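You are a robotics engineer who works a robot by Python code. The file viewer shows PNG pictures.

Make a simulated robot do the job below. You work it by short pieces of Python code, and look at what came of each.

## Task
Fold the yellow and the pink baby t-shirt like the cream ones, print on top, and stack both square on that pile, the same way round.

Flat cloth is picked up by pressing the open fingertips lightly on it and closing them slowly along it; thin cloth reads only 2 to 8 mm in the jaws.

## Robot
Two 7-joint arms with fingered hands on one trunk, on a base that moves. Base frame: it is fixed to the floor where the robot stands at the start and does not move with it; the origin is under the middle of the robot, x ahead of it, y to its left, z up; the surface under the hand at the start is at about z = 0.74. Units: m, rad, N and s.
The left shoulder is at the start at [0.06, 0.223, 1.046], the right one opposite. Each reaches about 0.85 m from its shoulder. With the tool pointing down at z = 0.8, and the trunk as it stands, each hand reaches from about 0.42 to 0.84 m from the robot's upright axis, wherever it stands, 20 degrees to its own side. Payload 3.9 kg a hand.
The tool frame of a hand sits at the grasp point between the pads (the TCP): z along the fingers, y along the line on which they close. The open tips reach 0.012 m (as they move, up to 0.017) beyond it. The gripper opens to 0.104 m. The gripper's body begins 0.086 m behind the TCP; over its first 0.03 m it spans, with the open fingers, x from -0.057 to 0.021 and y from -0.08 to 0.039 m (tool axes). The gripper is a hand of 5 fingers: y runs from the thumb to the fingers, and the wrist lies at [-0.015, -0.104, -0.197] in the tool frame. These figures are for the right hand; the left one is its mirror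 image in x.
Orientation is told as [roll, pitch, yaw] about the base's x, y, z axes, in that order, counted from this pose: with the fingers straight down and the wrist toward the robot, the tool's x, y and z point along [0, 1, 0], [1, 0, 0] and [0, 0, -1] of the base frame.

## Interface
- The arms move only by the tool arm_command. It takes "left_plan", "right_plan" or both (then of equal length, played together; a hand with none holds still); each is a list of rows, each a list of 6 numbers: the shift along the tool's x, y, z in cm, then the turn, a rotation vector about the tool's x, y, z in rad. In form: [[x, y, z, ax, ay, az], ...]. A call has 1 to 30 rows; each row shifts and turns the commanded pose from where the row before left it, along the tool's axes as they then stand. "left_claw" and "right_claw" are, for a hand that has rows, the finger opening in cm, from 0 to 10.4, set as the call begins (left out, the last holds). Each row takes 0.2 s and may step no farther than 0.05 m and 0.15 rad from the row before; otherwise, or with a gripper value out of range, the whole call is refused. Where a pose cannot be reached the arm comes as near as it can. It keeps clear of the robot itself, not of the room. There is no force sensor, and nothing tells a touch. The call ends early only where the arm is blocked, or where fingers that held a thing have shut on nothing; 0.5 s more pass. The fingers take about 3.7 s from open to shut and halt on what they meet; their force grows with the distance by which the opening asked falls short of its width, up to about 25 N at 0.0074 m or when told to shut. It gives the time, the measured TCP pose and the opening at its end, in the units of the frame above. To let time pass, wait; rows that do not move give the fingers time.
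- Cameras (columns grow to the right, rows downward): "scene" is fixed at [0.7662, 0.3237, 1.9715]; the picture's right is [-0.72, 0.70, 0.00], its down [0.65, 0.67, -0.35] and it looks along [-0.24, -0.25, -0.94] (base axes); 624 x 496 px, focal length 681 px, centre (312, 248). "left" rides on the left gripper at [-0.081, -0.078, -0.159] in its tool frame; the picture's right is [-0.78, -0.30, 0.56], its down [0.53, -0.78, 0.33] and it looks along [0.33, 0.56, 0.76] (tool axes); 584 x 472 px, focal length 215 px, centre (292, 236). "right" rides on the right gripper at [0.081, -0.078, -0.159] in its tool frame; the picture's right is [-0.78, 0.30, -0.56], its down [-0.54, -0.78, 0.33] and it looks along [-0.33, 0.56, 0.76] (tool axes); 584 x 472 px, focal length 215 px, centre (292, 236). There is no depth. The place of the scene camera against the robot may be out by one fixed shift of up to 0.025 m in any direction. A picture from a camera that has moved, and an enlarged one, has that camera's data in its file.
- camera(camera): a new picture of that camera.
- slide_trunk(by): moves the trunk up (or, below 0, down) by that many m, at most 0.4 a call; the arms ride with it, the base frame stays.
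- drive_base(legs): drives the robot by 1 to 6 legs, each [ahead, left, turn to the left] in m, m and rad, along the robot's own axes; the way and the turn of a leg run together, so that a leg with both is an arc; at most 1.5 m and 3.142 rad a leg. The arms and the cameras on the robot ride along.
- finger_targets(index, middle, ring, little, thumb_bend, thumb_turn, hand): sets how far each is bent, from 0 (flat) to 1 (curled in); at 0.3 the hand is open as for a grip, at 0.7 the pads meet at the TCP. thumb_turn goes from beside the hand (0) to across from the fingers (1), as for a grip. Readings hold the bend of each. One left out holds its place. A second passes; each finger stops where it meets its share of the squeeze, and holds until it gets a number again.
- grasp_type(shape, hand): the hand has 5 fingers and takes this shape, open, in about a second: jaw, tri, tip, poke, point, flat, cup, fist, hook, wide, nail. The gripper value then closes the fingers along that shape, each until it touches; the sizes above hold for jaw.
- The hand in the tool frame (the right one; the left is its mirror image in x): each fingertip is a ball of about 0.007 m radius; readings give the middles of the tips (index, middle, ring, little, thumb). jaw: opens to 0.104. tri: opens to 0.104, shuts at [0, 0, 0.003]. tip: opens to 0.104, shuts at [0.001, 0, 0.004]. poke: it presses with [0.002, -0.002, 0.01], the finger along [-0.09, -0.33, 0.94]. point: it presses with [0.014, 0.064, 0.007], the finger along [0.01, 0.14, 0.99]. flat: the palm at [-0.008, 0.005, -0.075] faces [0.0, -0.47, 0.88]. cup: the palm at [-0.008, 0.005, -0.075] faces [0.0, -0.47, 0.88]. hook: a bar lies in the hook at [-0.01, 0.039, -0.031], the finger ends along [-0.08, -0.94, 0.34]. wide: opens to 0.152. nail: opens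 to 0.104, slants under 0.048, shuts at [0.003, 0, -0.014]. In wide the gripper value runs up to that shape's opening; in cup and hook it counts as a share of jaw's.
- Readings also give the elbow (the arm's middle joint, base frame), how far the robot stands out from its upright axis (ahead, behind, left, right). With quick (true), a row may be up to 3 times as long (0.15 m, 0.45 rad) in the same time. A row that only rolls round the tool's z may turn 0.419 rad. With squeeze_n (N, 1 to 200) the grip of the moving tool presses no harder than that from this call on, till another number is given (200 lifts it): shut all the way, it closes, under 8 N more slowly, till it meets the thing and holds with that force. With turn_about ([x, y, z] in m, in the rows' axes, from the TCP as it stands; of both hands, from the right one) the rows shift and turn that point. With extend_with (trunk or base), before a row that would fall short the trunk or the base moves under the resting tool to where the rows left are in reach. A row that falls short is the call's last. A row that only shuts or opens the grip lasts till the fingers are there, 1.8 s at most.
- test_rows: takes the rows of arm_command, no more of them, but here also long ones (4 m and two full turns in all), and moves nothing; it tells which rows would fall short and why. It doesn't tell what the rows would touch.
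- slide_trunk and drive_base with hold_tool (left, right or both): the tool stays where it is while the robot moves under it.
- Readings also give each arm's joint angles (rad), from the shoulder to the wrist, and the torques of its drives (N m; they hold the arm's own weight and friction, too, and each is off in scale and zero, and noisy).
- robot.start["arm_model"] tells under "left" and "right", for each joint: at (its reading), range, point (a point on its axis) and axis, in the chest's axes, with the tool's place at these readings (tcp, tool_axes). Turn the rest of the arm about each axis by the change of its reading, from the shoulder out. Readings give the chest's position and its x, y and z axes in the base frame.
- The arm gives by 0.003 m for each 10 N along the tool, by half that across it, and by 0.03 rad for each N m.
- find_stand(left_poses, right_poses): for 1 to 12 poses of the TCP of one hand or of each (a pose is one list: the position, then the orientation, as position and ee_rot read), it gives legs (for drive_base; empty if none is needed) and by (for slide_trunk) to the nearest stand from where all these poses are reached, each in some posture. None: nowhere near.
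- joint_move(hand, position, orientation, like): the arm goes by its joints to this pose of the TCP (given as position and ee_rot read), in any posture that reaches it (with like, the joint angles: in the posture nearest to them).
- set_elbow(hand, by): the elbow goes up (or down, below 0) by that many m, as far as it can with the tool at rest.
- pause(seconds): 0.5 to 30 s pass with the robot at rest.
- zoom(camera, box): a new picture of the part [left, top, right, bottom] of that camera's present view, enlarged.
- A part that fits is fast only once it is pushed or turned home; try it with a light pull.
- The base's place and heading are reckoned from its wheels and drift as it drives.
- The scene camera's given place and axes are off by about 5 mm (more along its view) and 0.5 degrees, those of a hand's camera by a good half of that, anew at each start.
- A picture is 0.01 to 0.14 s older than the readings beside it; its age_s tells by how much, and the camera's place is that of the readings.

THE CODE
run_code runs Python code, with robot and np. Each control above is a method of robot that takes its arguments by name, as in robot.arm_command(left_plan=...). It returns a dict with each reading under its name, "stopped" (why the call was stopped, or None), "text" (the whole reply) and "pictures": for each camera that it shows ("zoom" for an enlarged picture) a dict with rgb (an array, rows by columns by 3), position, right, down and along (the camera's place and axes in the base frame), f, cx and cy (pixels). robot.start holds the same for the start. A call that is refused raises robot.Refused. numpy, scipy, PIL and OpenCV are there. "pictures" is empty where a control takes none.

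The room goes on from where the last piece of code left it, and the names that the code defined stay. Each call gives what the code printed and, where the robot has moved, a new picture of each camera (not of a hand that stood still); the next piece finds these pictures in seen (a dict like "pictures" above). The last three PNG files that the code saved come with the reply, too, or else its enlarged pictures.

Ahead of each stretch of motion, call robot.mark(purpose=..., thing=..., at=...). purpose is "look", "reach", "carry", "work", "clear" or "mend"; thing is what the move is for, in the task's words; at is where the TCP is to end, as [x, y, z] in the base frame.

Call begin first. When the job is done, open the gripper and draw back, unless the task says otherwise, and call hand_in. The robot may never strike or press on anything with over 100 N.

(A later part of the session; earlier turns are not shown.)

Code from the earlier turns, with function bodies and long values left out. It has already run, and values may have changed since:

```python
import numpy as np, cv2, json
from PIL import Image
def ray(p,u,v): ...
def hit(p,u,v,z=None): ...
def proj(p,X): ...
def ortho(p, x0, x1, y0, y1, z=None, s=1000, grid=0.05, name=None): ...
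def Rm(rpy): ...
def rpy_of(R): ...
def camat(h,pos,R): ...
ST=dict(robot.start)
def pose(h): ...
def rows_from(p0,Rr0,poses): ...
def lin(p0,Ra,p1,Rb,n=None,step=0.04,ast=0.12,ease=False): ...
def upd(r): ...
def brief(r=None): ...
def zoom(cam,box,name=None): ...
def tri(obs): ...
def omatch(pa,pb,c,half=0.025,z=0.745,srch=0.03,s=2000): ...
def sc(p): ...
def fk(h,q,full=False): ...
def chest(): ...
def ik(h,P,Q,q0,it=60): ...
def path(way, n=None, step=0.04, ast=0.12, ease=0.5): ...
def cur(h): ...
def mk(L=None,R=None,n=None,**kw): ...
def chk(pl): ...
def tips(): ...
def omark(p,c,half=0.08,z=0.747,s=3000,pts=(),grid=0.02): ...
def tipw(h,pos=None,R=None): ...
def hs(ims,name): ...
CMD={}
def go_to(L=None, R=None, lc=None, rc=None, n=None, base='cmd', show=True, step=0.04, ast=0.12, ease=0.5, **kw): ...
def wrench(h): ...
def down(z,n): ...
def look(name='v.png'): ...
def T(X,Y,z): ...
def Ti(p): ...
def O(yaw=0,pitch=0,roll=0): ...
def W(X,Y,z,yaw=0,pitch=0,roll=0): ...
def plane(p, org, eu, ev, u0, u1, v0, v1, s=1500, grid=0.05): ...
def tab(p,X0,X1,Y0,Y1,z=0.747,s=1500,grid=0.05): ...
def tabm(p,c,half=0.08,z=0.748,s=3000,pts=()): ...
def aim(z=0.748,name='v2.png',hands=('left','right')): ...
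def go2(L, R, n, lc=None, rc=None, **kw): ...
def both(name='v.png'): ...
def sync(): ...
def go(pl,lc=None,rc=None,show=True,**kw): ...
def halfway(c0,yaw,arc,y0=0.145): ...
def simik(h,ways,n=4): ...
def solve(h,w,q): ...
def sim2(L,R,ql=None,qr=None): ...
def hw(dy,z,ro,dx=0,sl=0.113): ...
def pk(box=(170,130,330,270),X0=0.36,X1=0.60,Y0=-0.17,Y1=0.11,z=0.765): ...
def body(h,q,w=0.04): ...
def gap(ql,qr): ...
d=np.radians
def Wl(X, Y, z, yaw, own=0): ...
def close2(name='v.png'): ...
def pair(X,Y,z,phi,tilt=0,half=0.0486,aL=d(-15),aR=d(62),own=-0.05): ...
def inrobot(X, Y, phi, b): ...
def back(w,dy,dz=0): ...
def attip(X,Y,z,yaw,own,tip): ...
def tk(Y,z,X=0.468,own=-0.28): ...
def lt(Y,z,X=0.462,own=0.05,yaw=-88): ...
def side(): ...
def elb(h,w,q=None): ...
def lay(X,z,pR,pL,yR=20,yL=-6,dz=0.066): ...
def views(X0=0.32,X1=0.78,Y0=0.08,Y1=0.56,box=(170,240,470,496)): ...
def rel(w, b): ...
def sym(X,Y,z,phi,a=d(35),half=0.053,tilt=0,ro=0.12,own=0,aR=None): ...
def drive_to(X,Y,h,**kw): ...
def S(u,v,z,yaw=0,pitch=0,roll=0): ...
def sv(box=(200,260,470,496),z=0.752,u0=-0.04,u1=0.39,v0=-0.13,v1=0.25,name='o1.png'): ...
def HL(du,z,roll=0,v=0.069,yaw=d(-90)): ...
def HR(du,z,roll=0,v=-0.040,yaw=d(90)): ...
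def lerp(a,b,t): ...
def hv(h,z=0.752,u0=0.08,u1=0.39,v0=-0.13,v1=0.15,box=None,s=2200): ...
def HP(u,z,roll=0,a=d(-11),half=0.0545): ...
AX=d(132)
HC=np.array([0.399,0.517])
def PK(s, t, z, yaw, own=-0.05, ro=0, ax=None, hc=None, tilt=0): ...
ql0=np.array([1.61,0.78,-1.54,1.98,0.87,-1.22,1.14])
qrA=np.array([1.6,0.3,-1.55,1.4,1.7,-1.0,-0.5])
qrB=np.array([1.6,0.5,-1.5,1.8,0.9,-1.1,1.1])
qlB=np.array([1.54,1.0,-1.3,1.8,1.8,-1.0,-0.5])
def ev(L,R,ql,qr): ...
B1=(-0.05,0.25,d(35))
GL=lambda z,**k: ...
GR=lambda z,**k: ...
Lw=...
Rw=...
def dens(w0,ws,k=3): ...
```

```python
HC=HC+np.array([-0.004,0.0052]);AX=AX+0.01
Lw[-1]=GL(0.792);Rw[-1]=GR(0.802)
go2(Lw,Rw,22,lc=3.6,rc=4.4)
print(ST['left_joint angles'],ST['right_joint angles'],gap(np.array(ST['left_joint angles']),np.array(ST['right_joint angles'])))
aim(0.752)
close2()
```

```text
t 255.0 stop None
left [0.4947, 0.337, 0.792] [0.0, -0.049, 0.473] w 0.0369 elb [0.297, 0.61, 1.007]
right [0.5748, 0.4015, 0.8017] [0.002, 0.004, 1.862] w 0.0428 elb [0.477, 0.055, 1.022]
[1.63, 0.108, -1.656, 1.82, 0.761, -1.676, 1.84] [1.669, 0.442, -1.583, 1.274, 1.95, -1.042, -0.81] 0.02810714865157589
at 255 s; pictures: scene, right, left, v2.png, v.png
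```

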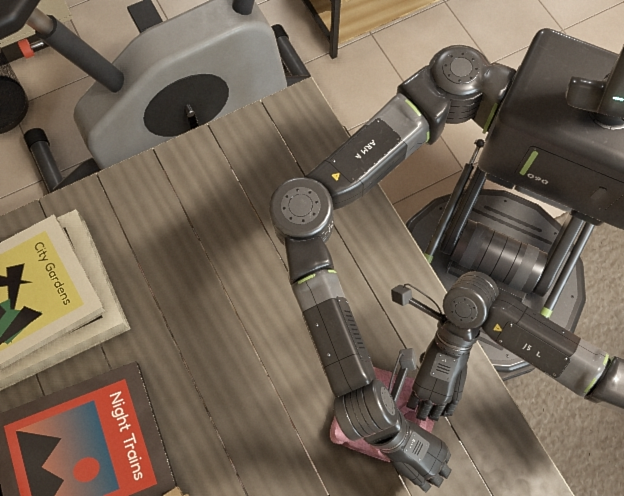

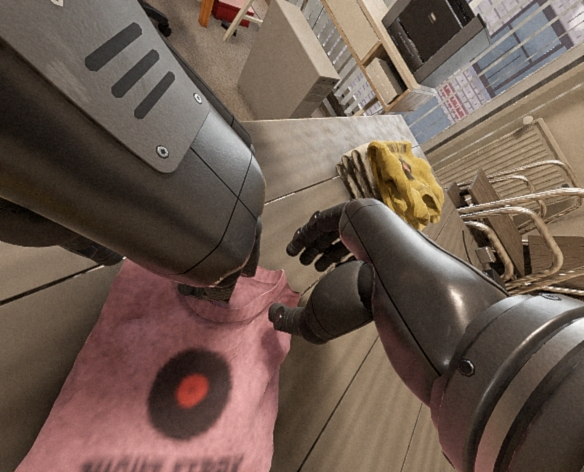

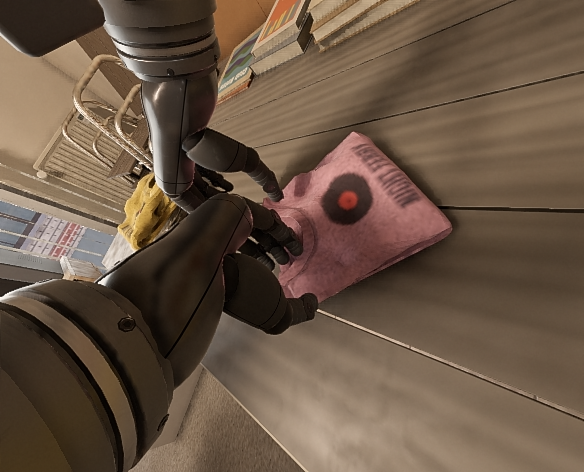

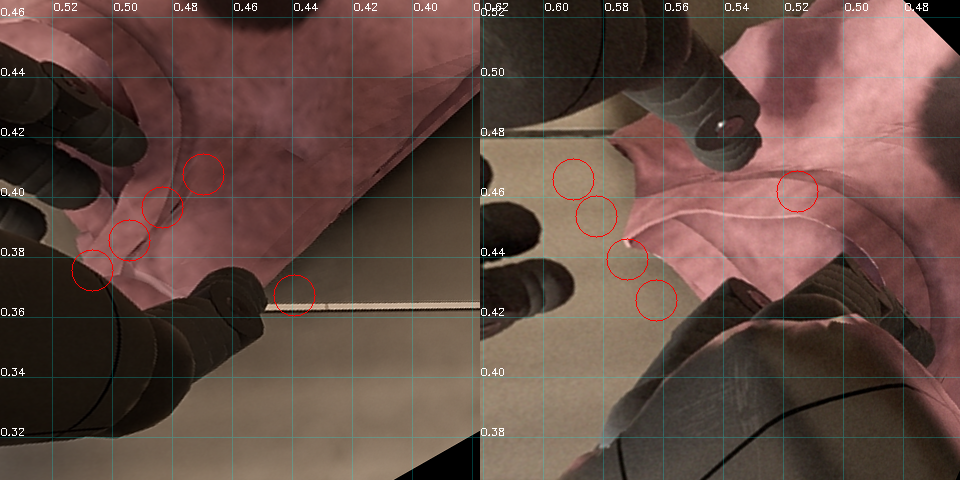

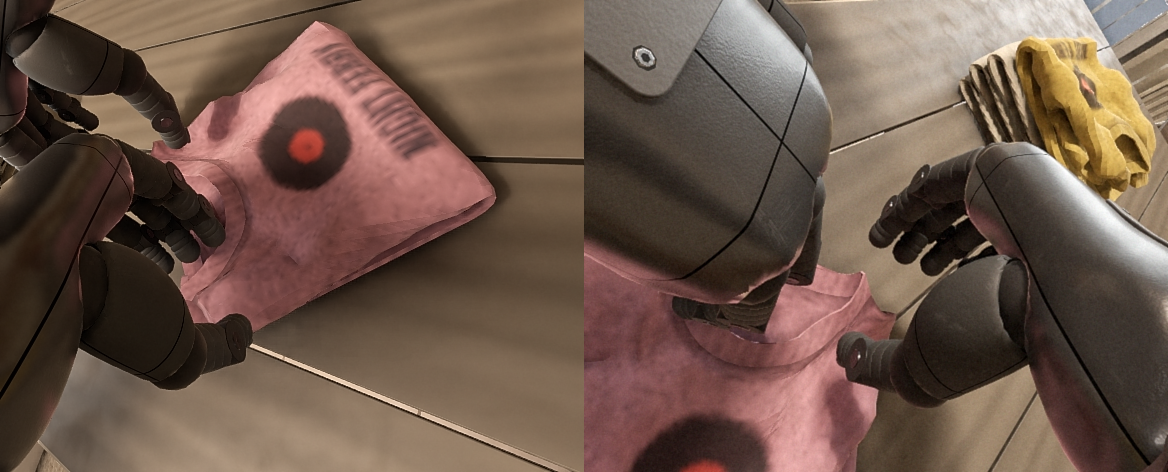

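```python
GL=lambda z,t=0.051,**k:PK(0.042,t,z,d(-90),own=-0.06,**k)
GR=lambda z,s=0.019,**k:PK(s,-0.051,z,d(-10),own=0.06,**k)
sim2([GL(0.753),GL(0.753,0.047)],[GR(0.753),GR(0.753,0.027)])
go2([GL(0.753)],[GR(0.753)],7)
close2()
print(np.round([Ti(p) for p in tipw('left')],3),np.round([Ti(p) for p in tipw('right')],3))
```

```text
[0.386 0.457 0.753] e 0.000 0.000 mg 0.39 0.79 gap 0.025 [ 1.57  0.1  -1.73  1.78  0.68 -1.62  1.87] [ 1.61  0.39 -1.63  1.21  1.9  -1.01 -0.84]
[0.389 0.459 0.753] e 0.000 0.000 mg 0.39 0.81 gap 0.026 [ 1.57  0.1  -1.73  1.77  0.68 -1.61  1.86] [ 1.61  0.41 -1.63  1.21  1.91 -1.01 -0.85]
t 256.8 stop None
left [0.4947, 0.3371, 0.7559] [-0.005, -0.068, 0.475] w 0.037 elb [0.294, 0.607, 0.985]
right [0.5749, 0.4047, 0.757] [0.0, 0.065, 1.867] w 0.0439 elb [0.475, 0.073, 1.008]
[[0.408 0.47  0.754]
 [0.397 0.483 0.753]
 [0.386 0.494 0.756]
 [0.375 0.507 0.77 ]
 [0.367 0.439 0.751]] [[0.425 0.565 0.751]
 [0.439 0.575 0.75 ]
 [0.453 0.585 0.756]
 [0.465 0.594 0.767]
 [0.462 0.518 0.756]]
at 257 s; pictures: scene, right, left, v.png
```

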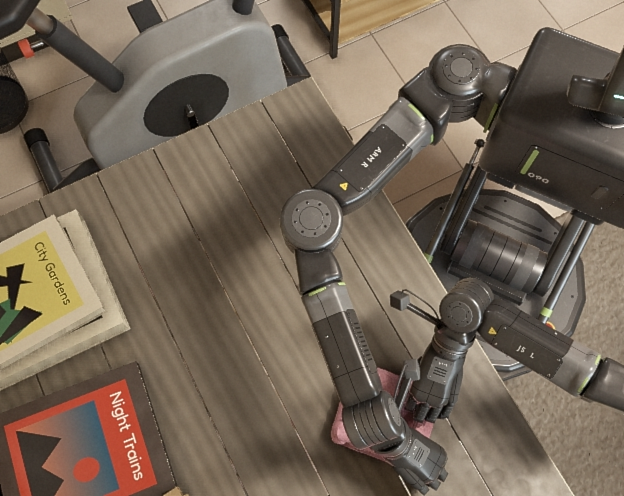

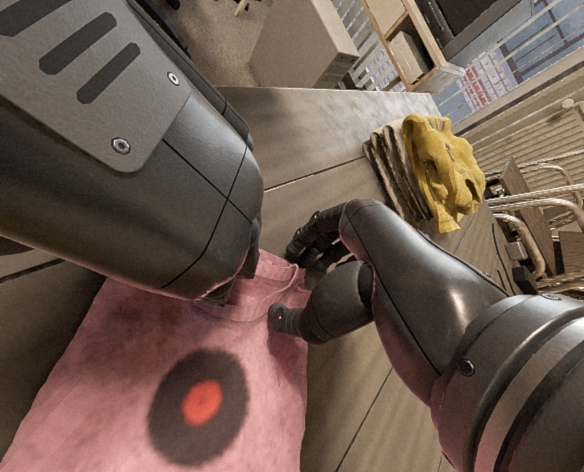

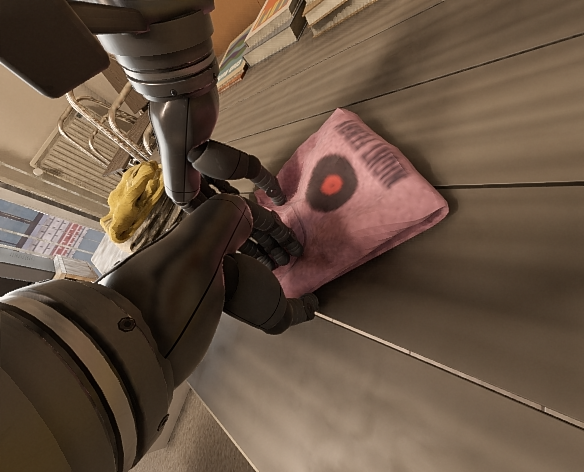

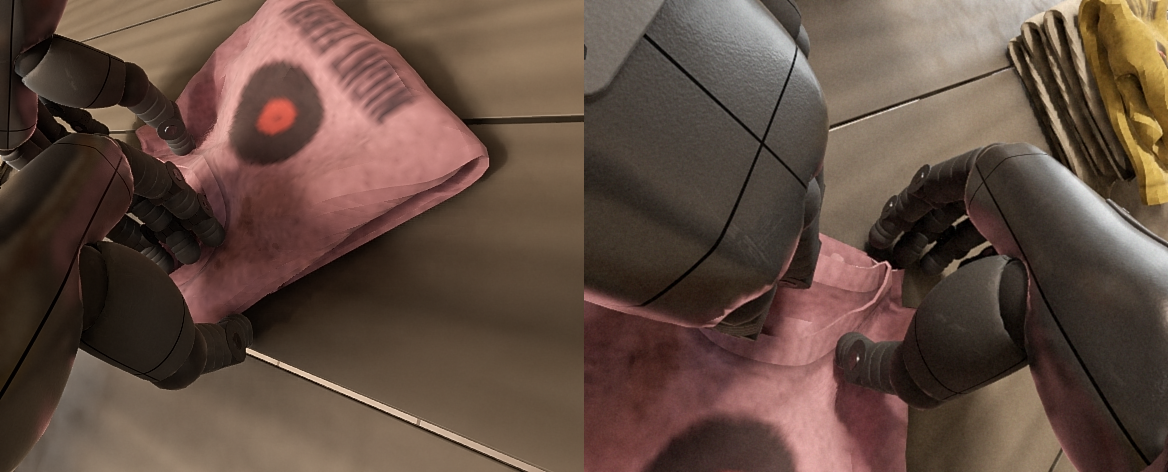

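```python
go2([GL(0.7525,0.047)],[GR(0.753,0.027)],9,lc=0,rc=0,ease=0)
close2()
print(np.round([Ti(p) for p in tipw('left')],3),np.round([Ti(p) for p in tipw('right')],3))
```

```text
t 261.5 stop None
left [0.4982, 0.3382, 0.7567] [-0.007, -0.07, 0.475] w 0.0032 elb [0.294, 0.607, 0.986]
right [0.5782, 0.3982, 0.7573] [-0.002, 0.061, 1.867] w 0.0 elb [0.475, 0.067, 1.007]
[[0.407 0.466 0.753]
 [0.393 0.478 0.753]
 [0.377 0.486 0.757]
 [0.367 0.498 0.77 ]
 [0.389 0.459 0.754]] [[0.446 0.535 0.754]
 [0.458 0.542 0.754]
 [0.474 0.553 0.758]
 [0.485 0.565 0.769]
 [0.457 0.525 0.756]]
at 262 s; pictures: scene, right, left, v.png
```

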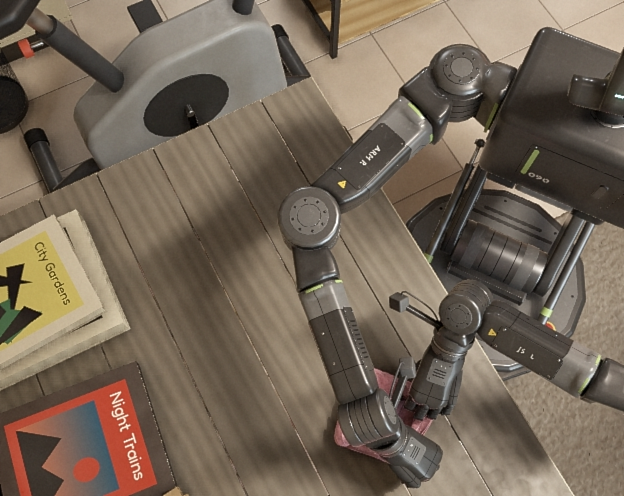

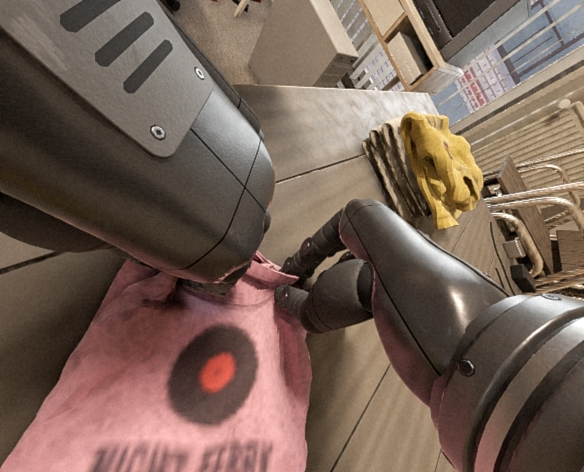

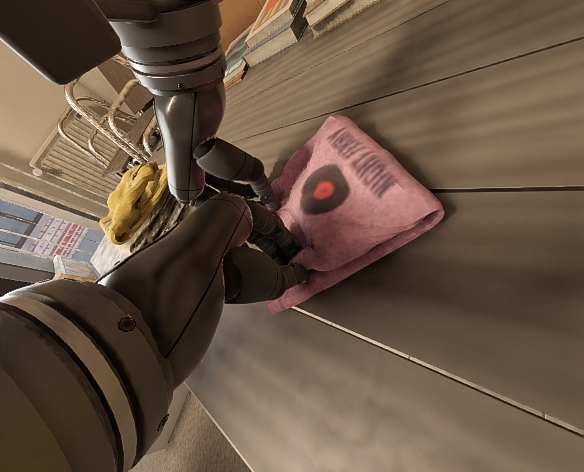

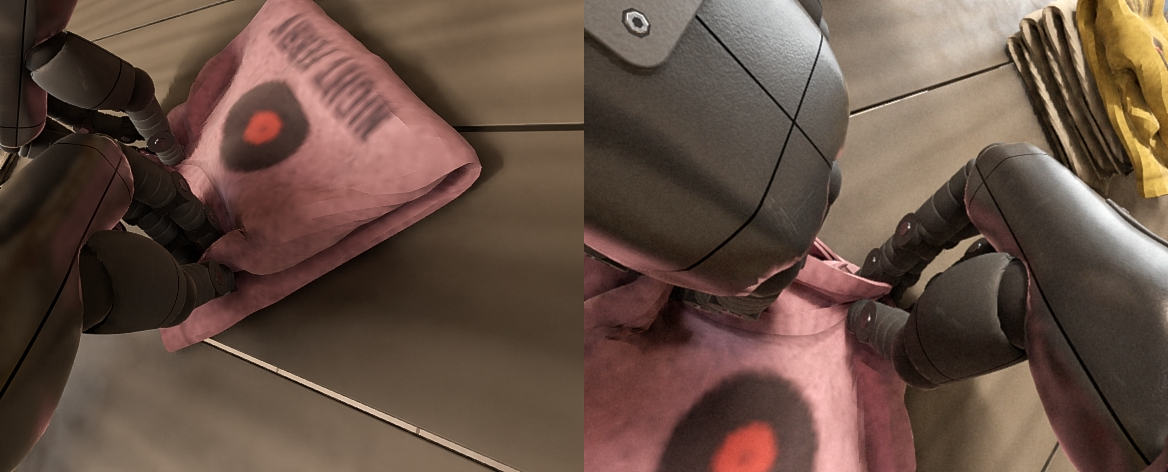

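```python
q=zoom('left',[245,215,355,325],'a.png')
q=zoom('right',[235,235,345,345],'b.png')
q=zoom('left',[235,150,325,240],'c.png')
print(ST['left_bend'],ST['right_bend'])
```

```text
[0.62, 0.64, 0.69, 0.68, 0.7, 1.0] [0.71, 0.72, 0.72, 0.72, 0.63, 1.0]
at 262 s; pictures: a.png, b.png, c.png
```

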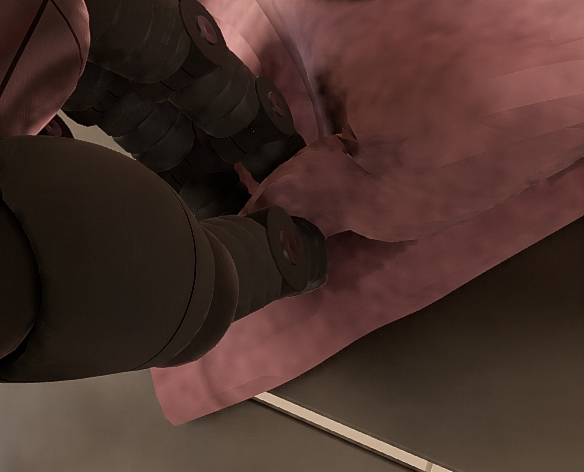

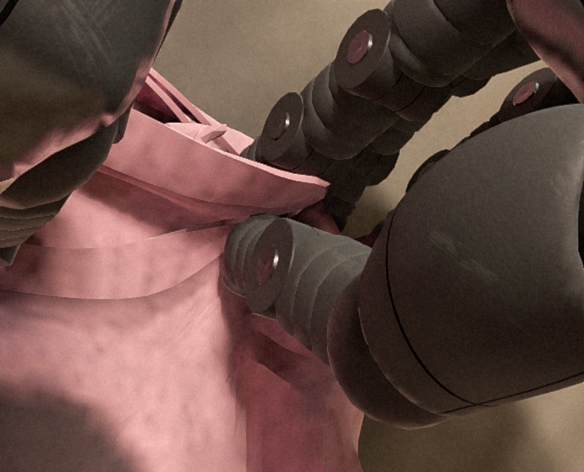

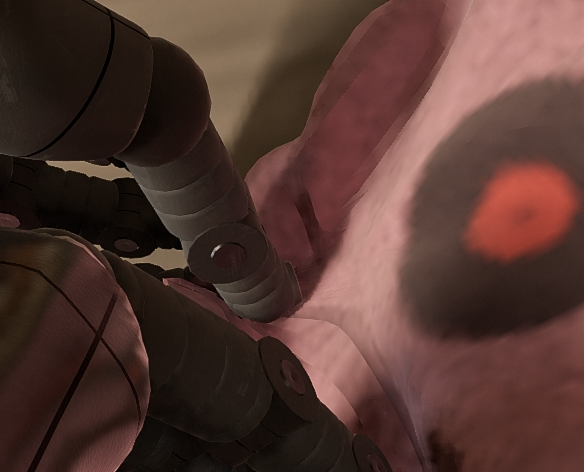

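```python
robot.mark(purpose="mend",thing="folded pink t-shirt, new grip through all layers",at=[float(x) for x in GL(0.7535,0.04)[0]])
go2([PK(0.042,0.045,0.775,d(-90),own=-0.10)],[GR(0.775,0.027)],8,lc=4.0)
q=zoom('left',[225,120,445,340],'a.png')
q=zoom('right',[215,215,365,365],'b.png')
```

```text
t 263.6 stop None
left [0.4996, 0.3396, 0.7749] [0.002, -0.101, 0.475] w 0.0409 elb [0.297, 0.607, 0.999]
right [0.5793, 0.3965, 0.7746] [0.0, 0.061, 1.867] w 0.0 elb [0.477, 0.063, 1.015]
at 265 s; pictures: scene, right, left, a.png, b.png
```

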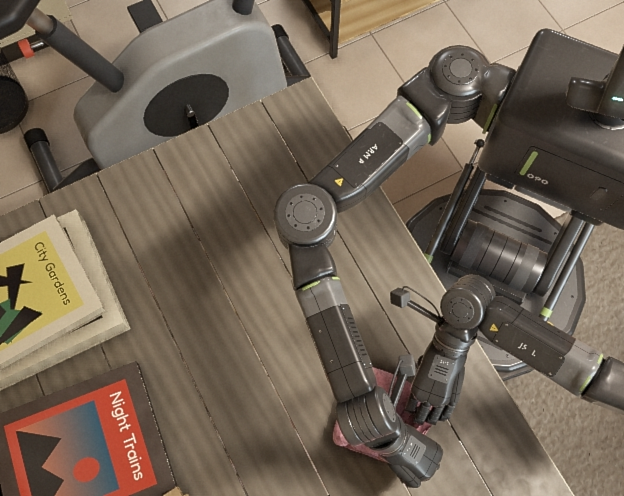

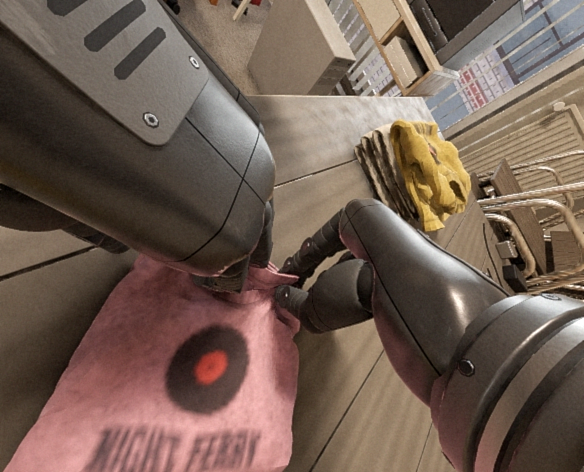

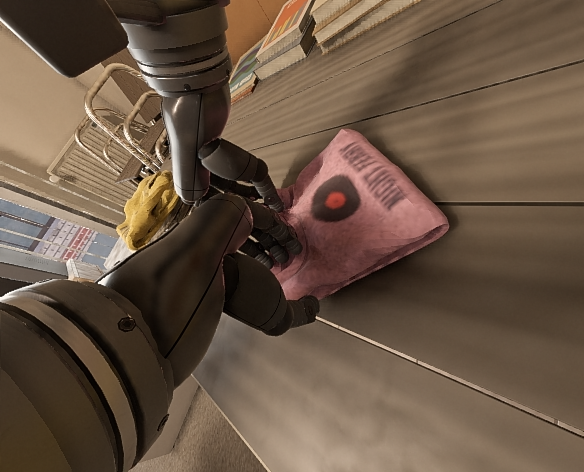

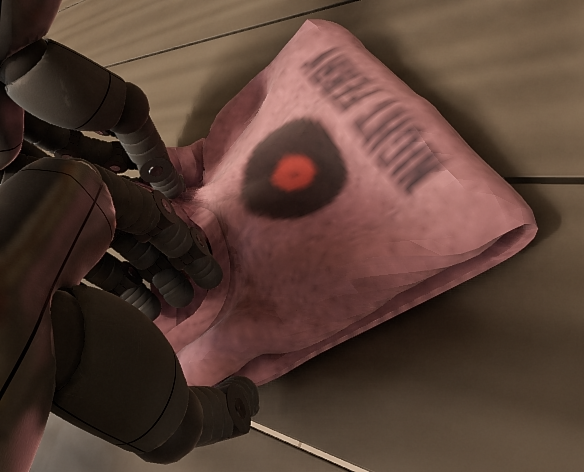

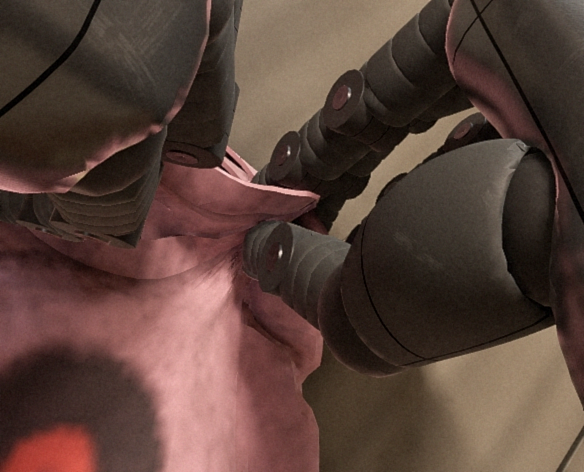

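```python
q=zoom('left',[235,200,395,360])
a=tabm(q,Ti(pose('left')[0]),z=0.748,pts=tipw('left'))
b=tab(q,0.33,0.46,0.39,0.52,z=0.748,s=3692,grid=0.01)
hs([a,b],'v2.png')
print(np.round([Ti(p) for p in tipw('left')],3),Ti(q['position']))
```

```text
[[0.414 0.476 0.774]
 [0.403 0.488 0.774]
 [0.391 0.502 0.778]
 [0.383 0.512 0.79 ]
 [0.369 0.443 0.77 ]] [0.37634311 0.33720492 0.9255    ]
at 265 s; pictures: v2.png
```

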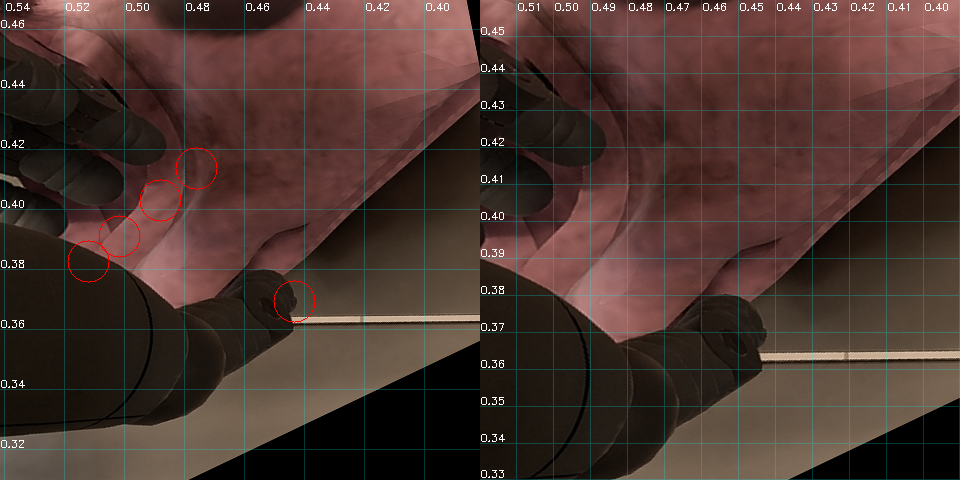

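```python
ql=np.array(ST['left_joint angles']);qr=np.array(ST['right_joint angles'])
for aL in(-135,-150,-165,-180):
    L=PK(0.022,0.05,0.7535,d(aL),own=-0.1);R=GR(0.757,0.027)
    print(aL,*ev(L,R,qlB,qr))
    for b in((-0.05,0.85,d(-15)),(-0.05,0.95,d(-25)),(-0.05,1.0,d(-20)),(-0.05,0.9,d(0))):
        kw=dict(ax=0,hc=np.array([0.515,0.85]))
        L=rel(PK(0.022,0.05,0.85,d(aL),own=-0.1,**kw),b);R=rel(GR(0.85,0.027,**kw),b)
        print('  p',np.round(b,2),*ev(L,R,qlB,qrB))
```

```text
-135 0.0 0.57 0.81 0.019 [ 1.36  0.43 -1.5   1.94  0.62 -1.1   0.97] [ 1.62  0.41 -1.63  1.22  1.91 -1.02 -0.85]
  p [-0.05  0.85 -0.26] 0.0 0.34 0.41 0.018 [ 1.54  0.75 -1.27  1.25  2.15 -1.67 -1.55] [ 1.71  0.01 -1.51  1.47  0.95 -1.52  1.36]
  p [-0.05  0.95 -0.44] 0.0 0.47 0.44 0.018 [ 1.52  0.8  -1.25  1.34  2.14 -1.54 -1.39] [ 1.72  0.04 -1.52  1.42  1.   -1.38  1.14]
  p [-0.05  1.   -0.35] 0.0 0.47 0.63 0.018 [ 1.57  0.53 -1.28  1.15  2.1  -1.54 -1.39] [ 1.72  0.28 -1.52  1.56  1.01 -1.38  1.13]
  p [-0.05  0.9   0.  ] 0.0 0.29 0.4 0.018 [ 1.64  0.17 -1.36  0.81  2.13 -1.72 -1.66] [ 1.7   0.51 -1.49  1.84  0.96 -1.61  1.47]
-150 0.0 0.62 0.81 0.017 [ 1.4   0.48 -1.53  1.89  0.84 -0.89  0.63] [ 1.62  0.41 -1.63  1.22  1.91 -1.02 -0.85]
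  p [-0.05  0.85 -0.26] 0.0 0.19 0.41 0.017 [ 1.62  0.65 -1.39  1.13  2.18 -1.81 -1.79] [ 1.71  0.01 -1.51  1.47  0.95 -1.52  1.36]
  p [-0.05  0.95 -0.44] 0.0 0.29 0.44 0.017 [ 1.57  0.7  -1.31  1.2   2.16 -1.72 -1.62] [ 1.72  0.04 -1.52  1.42  1.   -1.38  1.14]
  p [-0.05  1.   -0.35] 0.0 0.28 0.63 0.017 [ 1.62  0.41 -1.35  0.96  2.14 -1.73 -1.65] [ 1.72  0.28 -1.52  1.56  1.01 -1.38  1.13]
  p [-0.05  0.9   0.  ] 0.0 0.1 0.4 0.017 [ 1.69  0.02 -1.46  0.55  2.15 -1.91 -1.96] [ 1.7   0.51 -1.49  1.84  0.96 -1.61  1.47]
-165 0.0 0.72 0.81 0.016 [ 1.44  0.5  -1.54  1.8   1.17 -0.76  0.16] [ 1.62  0.41 -1.63  1.22  1.91 -1.02 -0.85]
  p [-0.05  0.85 -0.26] 0.0 0.07 0.41 0.017 [ 1.68  0.56 -1.5   1.03  2.18 -1.94 -2.02] [ 1.71  0.01 -1.51  1.47  0.95 -1.52  1.36]
  p [-0.05  0.95 -0.44] 0.0 0.15 0.44 0.017 [ 1.64  0.61 -1.43  1.08  2.19 -1.86 -1.86] [ 1.72  0.04 -1.52  1.42  1.   -1.38  1.14]
  p [-0.05  1.   -0.35] 0.0 0.12 0.63 0.017 [ 1.68  0.29 -1.46  0.79  2.17 -1.89 -1.92] [ 1.72  0.28 -1.52  1.56  1.01 -1.38  1.13]
  p [-0.05  0.9   0.  ] 0.026 0.02 0.4 0.008 [ 1.76 -0.22 -2.03  0.16  2.53 -1.99 -2.4 ] [ 1.7   0.51 -1.49  1.84  0.96 -1.61  1.47]
-180 0.0 0.84 0.81 0.021 [ 1.42  0.47 -1.49  1.67  1.53 -0.8  -0.36] [ 1.62  0.41 -1.63  1.22  1.91 -1.02 -0.85]
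  p [-0.05  0.85 -0.26] 0.0 0.03 0.41 0.021 [ 1.82  0.47 -1.8   0.97  2.28 -1.97 -2.32] [ 1.71  0.01 -1.51  1.47  0.95 -1.52  1.36]
  p [-0.05  0.95 -0.44] 0.0 0.03 0.44 0.021 [ 1.7   0.52 -1.54  0.99  2.18 -1.98 -2.1 ] [ 1.72  0.04 -1.52  1.42  1.   -1.38  1.14]
  p [-0.05  1.   -0.35] 0.0 0.03 0.63 0.021 [ 1.78  0.16 -1.78  0.63  2.34 -1.98 -2.25] [ 1.72  0.28 -1.52  1.56  1.01 -1.38  1.13]
  p [-0.05  0.9   0.  ] 0.075 0.03 0.4 0.011 [ 1.84 -0.18 -2.13  0.39  2.55 -1.98 -2.56] [ 1.7   0.51 -1.49  1.84  0.96 -1.61  1.47]
at 265 s; pictures: none, as the robot has not moved
```

```python
q=zoom('right',[190,0,430,200],'a.png')
q0=robot.camera(camera='right')['pictures']['right']
for nm,uv in dict(tablecorner=(425,97),edge=(255,96)).items(): print(nm,Ti(hit(q0,*uv,z=0.742)).round(3))
print(Ti(q0['position']))
```

```text
tablecorner [0.23  1.355 0.742]
edge [0.239 0.644 0.742]
[0.42015387 0.43621511 0.9385    ]
at 265 s; pictures: a.png
```

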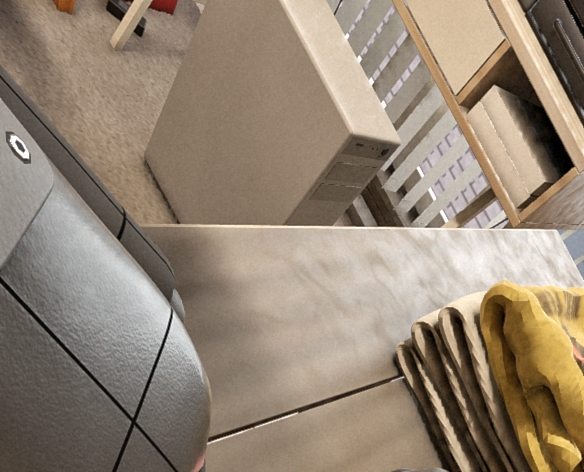

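```python
A=Ti(hit(q,145,158,z=0));B=Ti(hit(q,178,222,z=0));print(A,B)
# front near vertical edge: top corner (352,133), a lower point (285,224)
for z in(0.35,0.4,0.45,0.5): print(z,Ti(hit(q,352,133,z=z)).round(2),Ti(hit(q,400,145,z=z)).round(2))
print('easel foot',Ti(hit(q,115,45,z=0)).round(2))
```

```text
[-0.65926636  1.49528142  0.        ] [-0.46231941  1.48994928  0.        ]
0.35 [-0.41  1.85  0.35] [-0.41  2.09  0.35]
0.4 [-0.34  1.73  0.4 ] [-0.34  1.95  0.4 ]
0.45 [-0.27  1.61  0.45] [-0.27  1.81  0.45]
0.5 [-0.2   1.49  0.5 ] [-0.2   1.67  0.5 ]
easel foot [-1.04  1.61 -0.  ]
at 265 s; pictures: none, as the robot has not moved
```

```python
GL=lambda z,s=0.024,t=0.048,a=-150,own=-0.1,**k:PK(s,t,z,d(a),own=own,**k)
Ls=[GL(0.795,0.036,0.054,-110),GL(0.795,0.028,0.055,-135),GL(0.785)]
Rs=[GR(0.772,0.027),GR(0.767,0.027),GR(0.762,0.027)]
sim2(Ls,Rs)
go2(Ls,Rs,10,lc=3.8)
q=zoom('left',[215,190,425,400],'a.png')
a=tabm(q,Ti(pose('left')[0]),z=0.75,pts=tipw('left'))
Image.fromarray(a).resize((800,800)).save('v2.png')
```

```text
[0.38  0.459 0.795] e 0.000 0.000 mg 0.56 0.82 gap 0.019 [ 1.68  0.24 -1.72  1.96  0.68 -1.41  1.62] [ 1.64  0.41 -1.62  1.23  1.92 -1.04 -0.83]
[0.373 0.464 0.795] e 0.000 0.000 mg 0.53 0.81 gap 0.017 [ 1.72  0.41 -1.77  1.99  0.76 -0.99  1.21] [ 1.63  0.41 -1.62  1.23  1.91 -1.03 -0.83]
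[0.376 0.472 0.785] e 0.000 0.000 mg 0.60 0.81 gap 0.014 [ 1.76  0.46 -1.84  1.91  0.93 -0.7   0.86] [ 1.63  0.41 -1.63  1.22  1.91 -1.03 -0.84]
t 267.1 stop None
left [0.4888, 0.3539, 0.7854] [0.002, -0.098, -0.578] w 0.0388 elb [0.236, 0.709, 1.037]
right [0.5788, 0.3972, 0.7621] [0.0, 0.061, 1.867] w 0.0 elb [0.4761, 0.064, 1.008]
at 268 s; pictures: scene, right, left, a.png, v2.png
```

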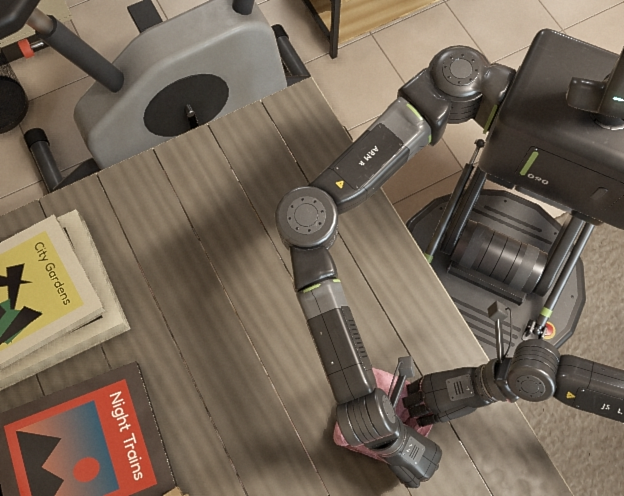

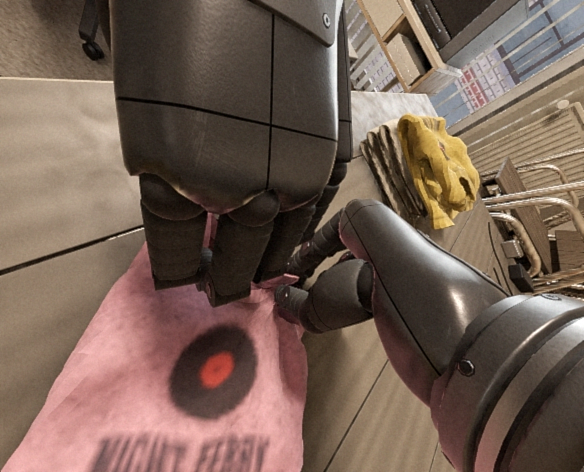

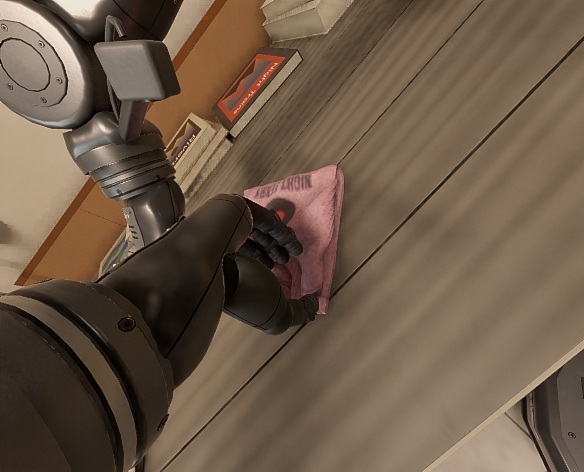

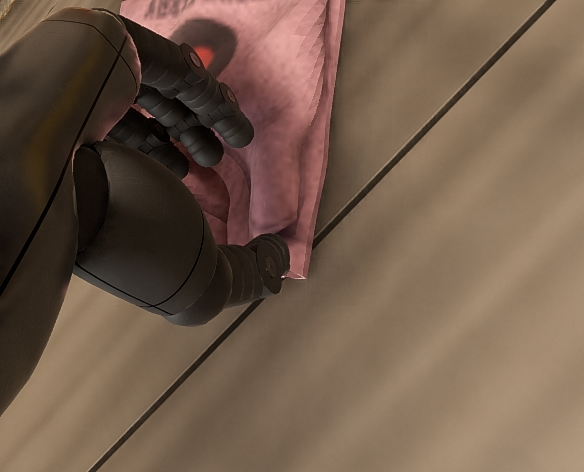

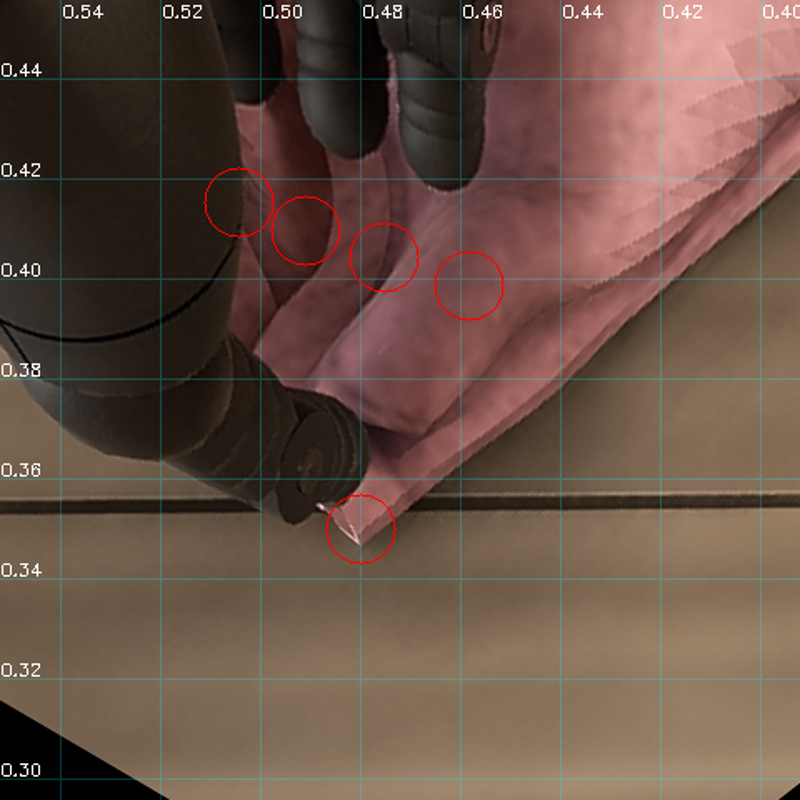

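```python
go2([GL(0.753,0.029,0.046)],[GR(0.760,0.027)],6)
print(np.round([Ti(p) for p in tipw('left')],3))
q=zoom('left',[245,215,355,335],'b.png')
go_to(L=[GL(0.7525,0.034,0.046,own=-0.13)],n=9,lc=0,ease=0)
print(np.round([Ti(p) for p in tipw('left')],3),ST['left_bend'])
q=zoom('left',[245,215,355,335],'a.png')
```

```text
t 272.4 stop None
left [0.4929, 0.3501, 0.7556] [0.004, -0.106, -0.576] w 0.0386 elb [0.239, 0.702, 1.017]
right [0.579, 0.3967, 0.7601] [0.0, 0.061, 1.867] w 0.0 elb [0.475, 0.065, 1.007]
[[0.404 0.457 0.755]
 [0.409 0.473 0.756]
 [0.414 0.488 0.759]
 [0.42  0.502 0.772]
 [0.355 0.478 0.75 ]]
t 274.8 stop None
left [0.4973, 0.3462, 0.7572] [0.005, -0.138, -0.578] w 0.0 elb [0.239, 0.702, 1.012]
right [0.579, 0.3967, 0.7599] [0.0, 0.061, 1.867] w 0.0 elb [0.475, 0.065, 1.007]
[[0.39  0.459 0.753]
 [0.398 0.475 0.755]
 [0.396 0.493 0.756]
 [0.399 0.508 0.77 ]
 [0.376 0.469 0.753]] [0.69, 0.69, 0.71, 0.72, 0.69, 1.0]
at 275 s; pictures: scene, left, b.png, a.png
```

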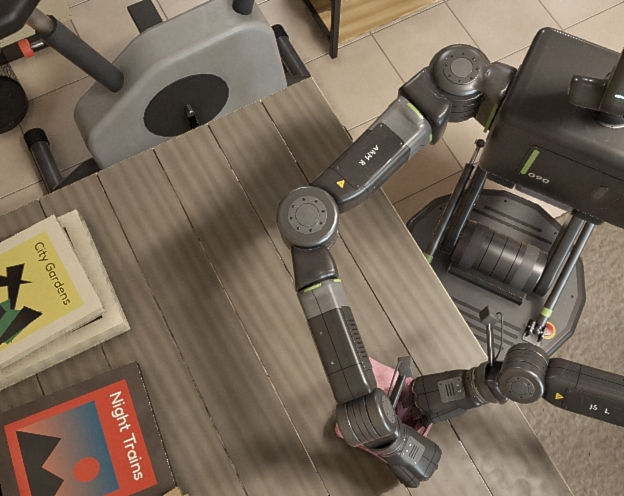

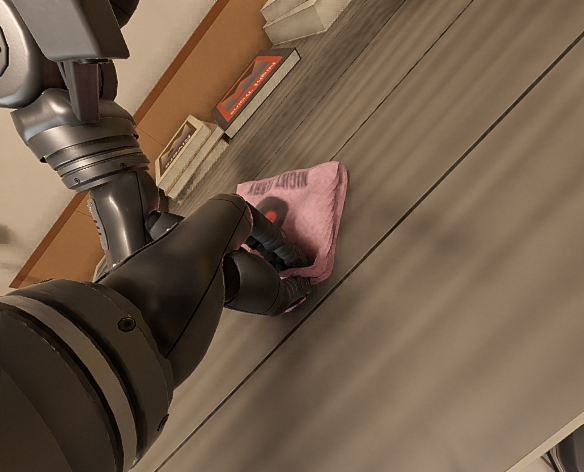

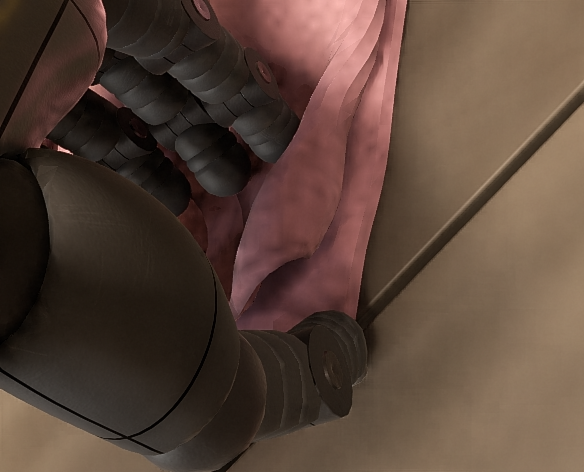

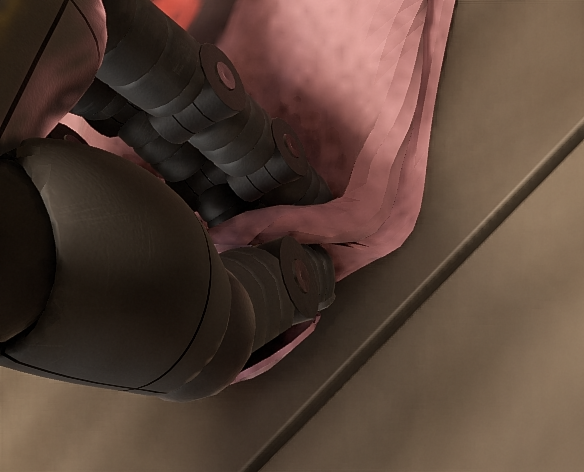

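```python
robot.mark(purpose="carry",thing="folded pink t-shirt to the pile",at=[float(x) for x in T(0.485,0.85,0.85)])
def PR(ds,z,tilt=0,ax=None,hc=None,aL=-150,aR=-10,oL=-0.13,oR=0.06):
    # the held pair; ds: moved toward the fold
    return [PK(0.034+ds,0.046,z,d(aL),own=oL,ax=ax,hc=hc,tilt=tilt),PK(0.027+ds,-0.051,z,d(aR),own=oR,ax=ax,hc=hc,tilt=tilt)]
a=PR(0.0,0.775);b=PR(0.008,0.805)
go2([a[0],b[0]],[a[1],b[1]],7)
q=zoom('left',[225,150,405,350],'a.png')
q=zoom('right',[170,200,370,420],'b.png')
```

```text
t 277.0 stop None
left [0.4989, 0.3386, 0.805] [0.002, -0.129, -0.578] w 0.0 elb [0.243, 0.7, 1.046]
right [0.5825, 0.3891, 0.8045] [0.0, 0.059, 1.868] w 0.0 elb [0.477, 0.056, 1.031]
at 277 s; pictures: scene, right, left, a.png, b.png
```

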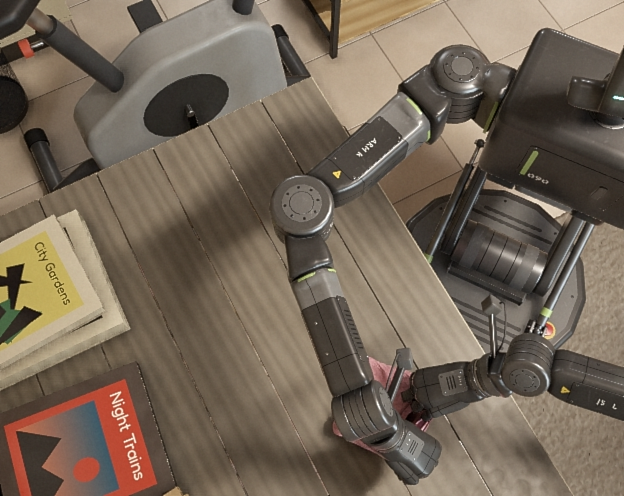

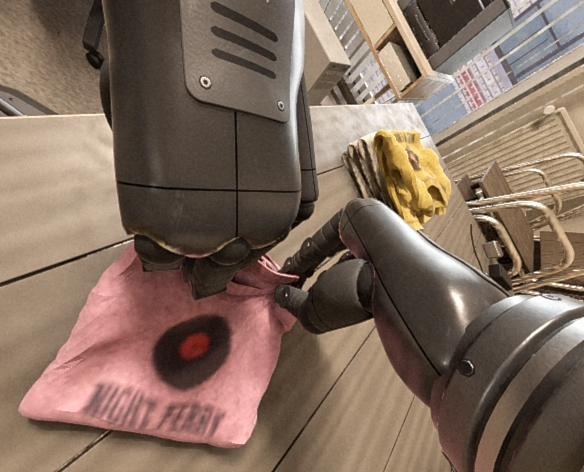

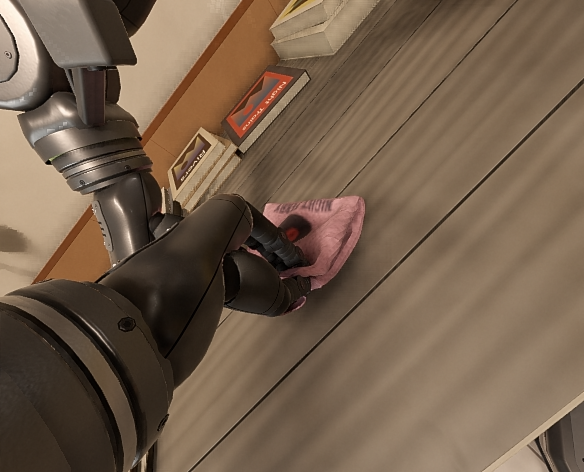

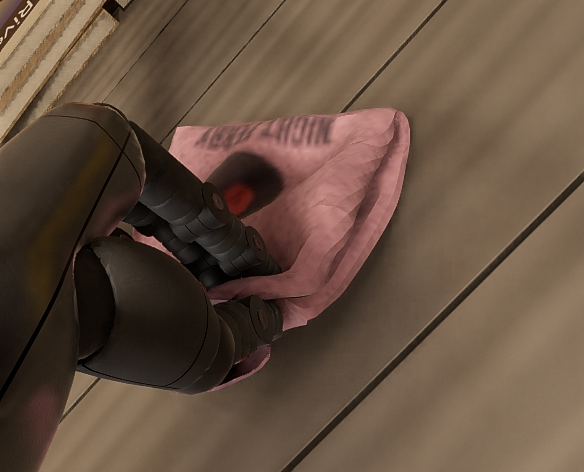

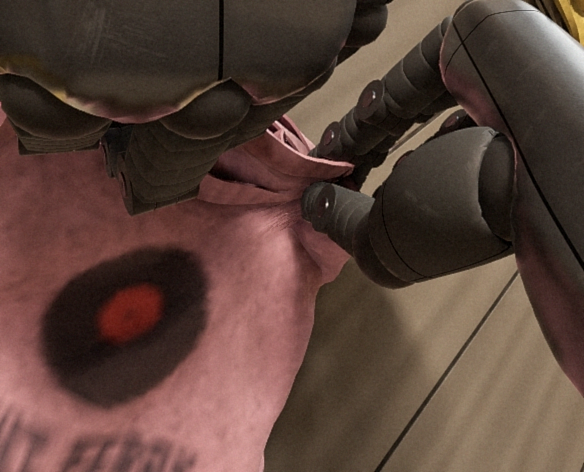

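```python
q=zoom('right',[335,120,455,240],'a.png')
def PM(X,Y,z,ax,tilt=0,aL=-150,aR=-10,oL=-0.13,oR=0.06):
    # pair by the mid point of the two pinches
    hc=np.array([X,Y])+0.0305*np.array([np.cos(ax),np.sin(ax)])+0.0025*np.array([-np.sin(ax),np.cos(ax)])
    return PR(0,z,tilt,ax,hc,aL,aR,oL,oR)
mid=(Ti(CMD['left'][0])+Ti(CMD['right'][0]))/2;print(mid,np.degrees(AX))
ways=[PM(0.435,0.475,0.86,d(130)),PM(0.455,0.46,0.91,d(120)),PM(0.47,0.46,0.93,d(100),aL=-147),PM(0.47,0.48,0.93,d(80),aL=-143),PM(0.45,0.5,0.93,d(60),aL=-140)]
sim2([w[0] for w in ways],[w[1] for w in ways])
print(ST['trunk travel left (down, up)'],ST['chest position'])
```

```text
[0.42288739 0.49553929 0.805     ] 132.57295779513083
[0.4   0.441 0.86 ] e 0.000 0.000 mg 0.64 0.85 gap 0.010 [ 1.88  0.38 -1.75  1.87  1.14 -0.75  0.77] [ 1.79  0.51 -1.58  1.31  1.97 -1.15 -0.75]
[0.415 0.433 0.91 ] e 0.000 0.000 mg 0.75 0.83 gap 0.010 [ 1.97  0.35 -1.71  1.75  1.53 -0.7   0.35] [ 1.88  0.59 -1.58  1.35  1.96 -1.18 -0.58]
[0.423 0.448 0.93 ] e 0.000 0.000 mg 0.74 0.91 gap 0.011 [ 1.88  0.34 -1.56  1.54  1.92 -0.86 -0.32] [ 1.98  0.66 -1.66  1.45  1.83 -1.09 -0.18]
[0.422 0.485 0.93 ] e 0.000 0.000 mg 0.72 0.80 gap 0.013 [ 1.79  0.32 -1.44  1.31  2.12 -1.13 -0.81] [ 2.07  0.66 -1.77  1.56  1.63 -1.03  0.33]
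[0.406 0.521 0.93 ] e 0.000 0.000 mg 0.57 0.71 gap 0.015 [ 1.76  0.27 -1.38  1.09  2.23 -1.44 -1.19] [ 2.15  0.6  -1.86  1.7   1.43 -1.11  0.91]
[-0.171, 0.22] [0.047, 0.2393, 1.0555]
at 277 s; pictures: a.png
```

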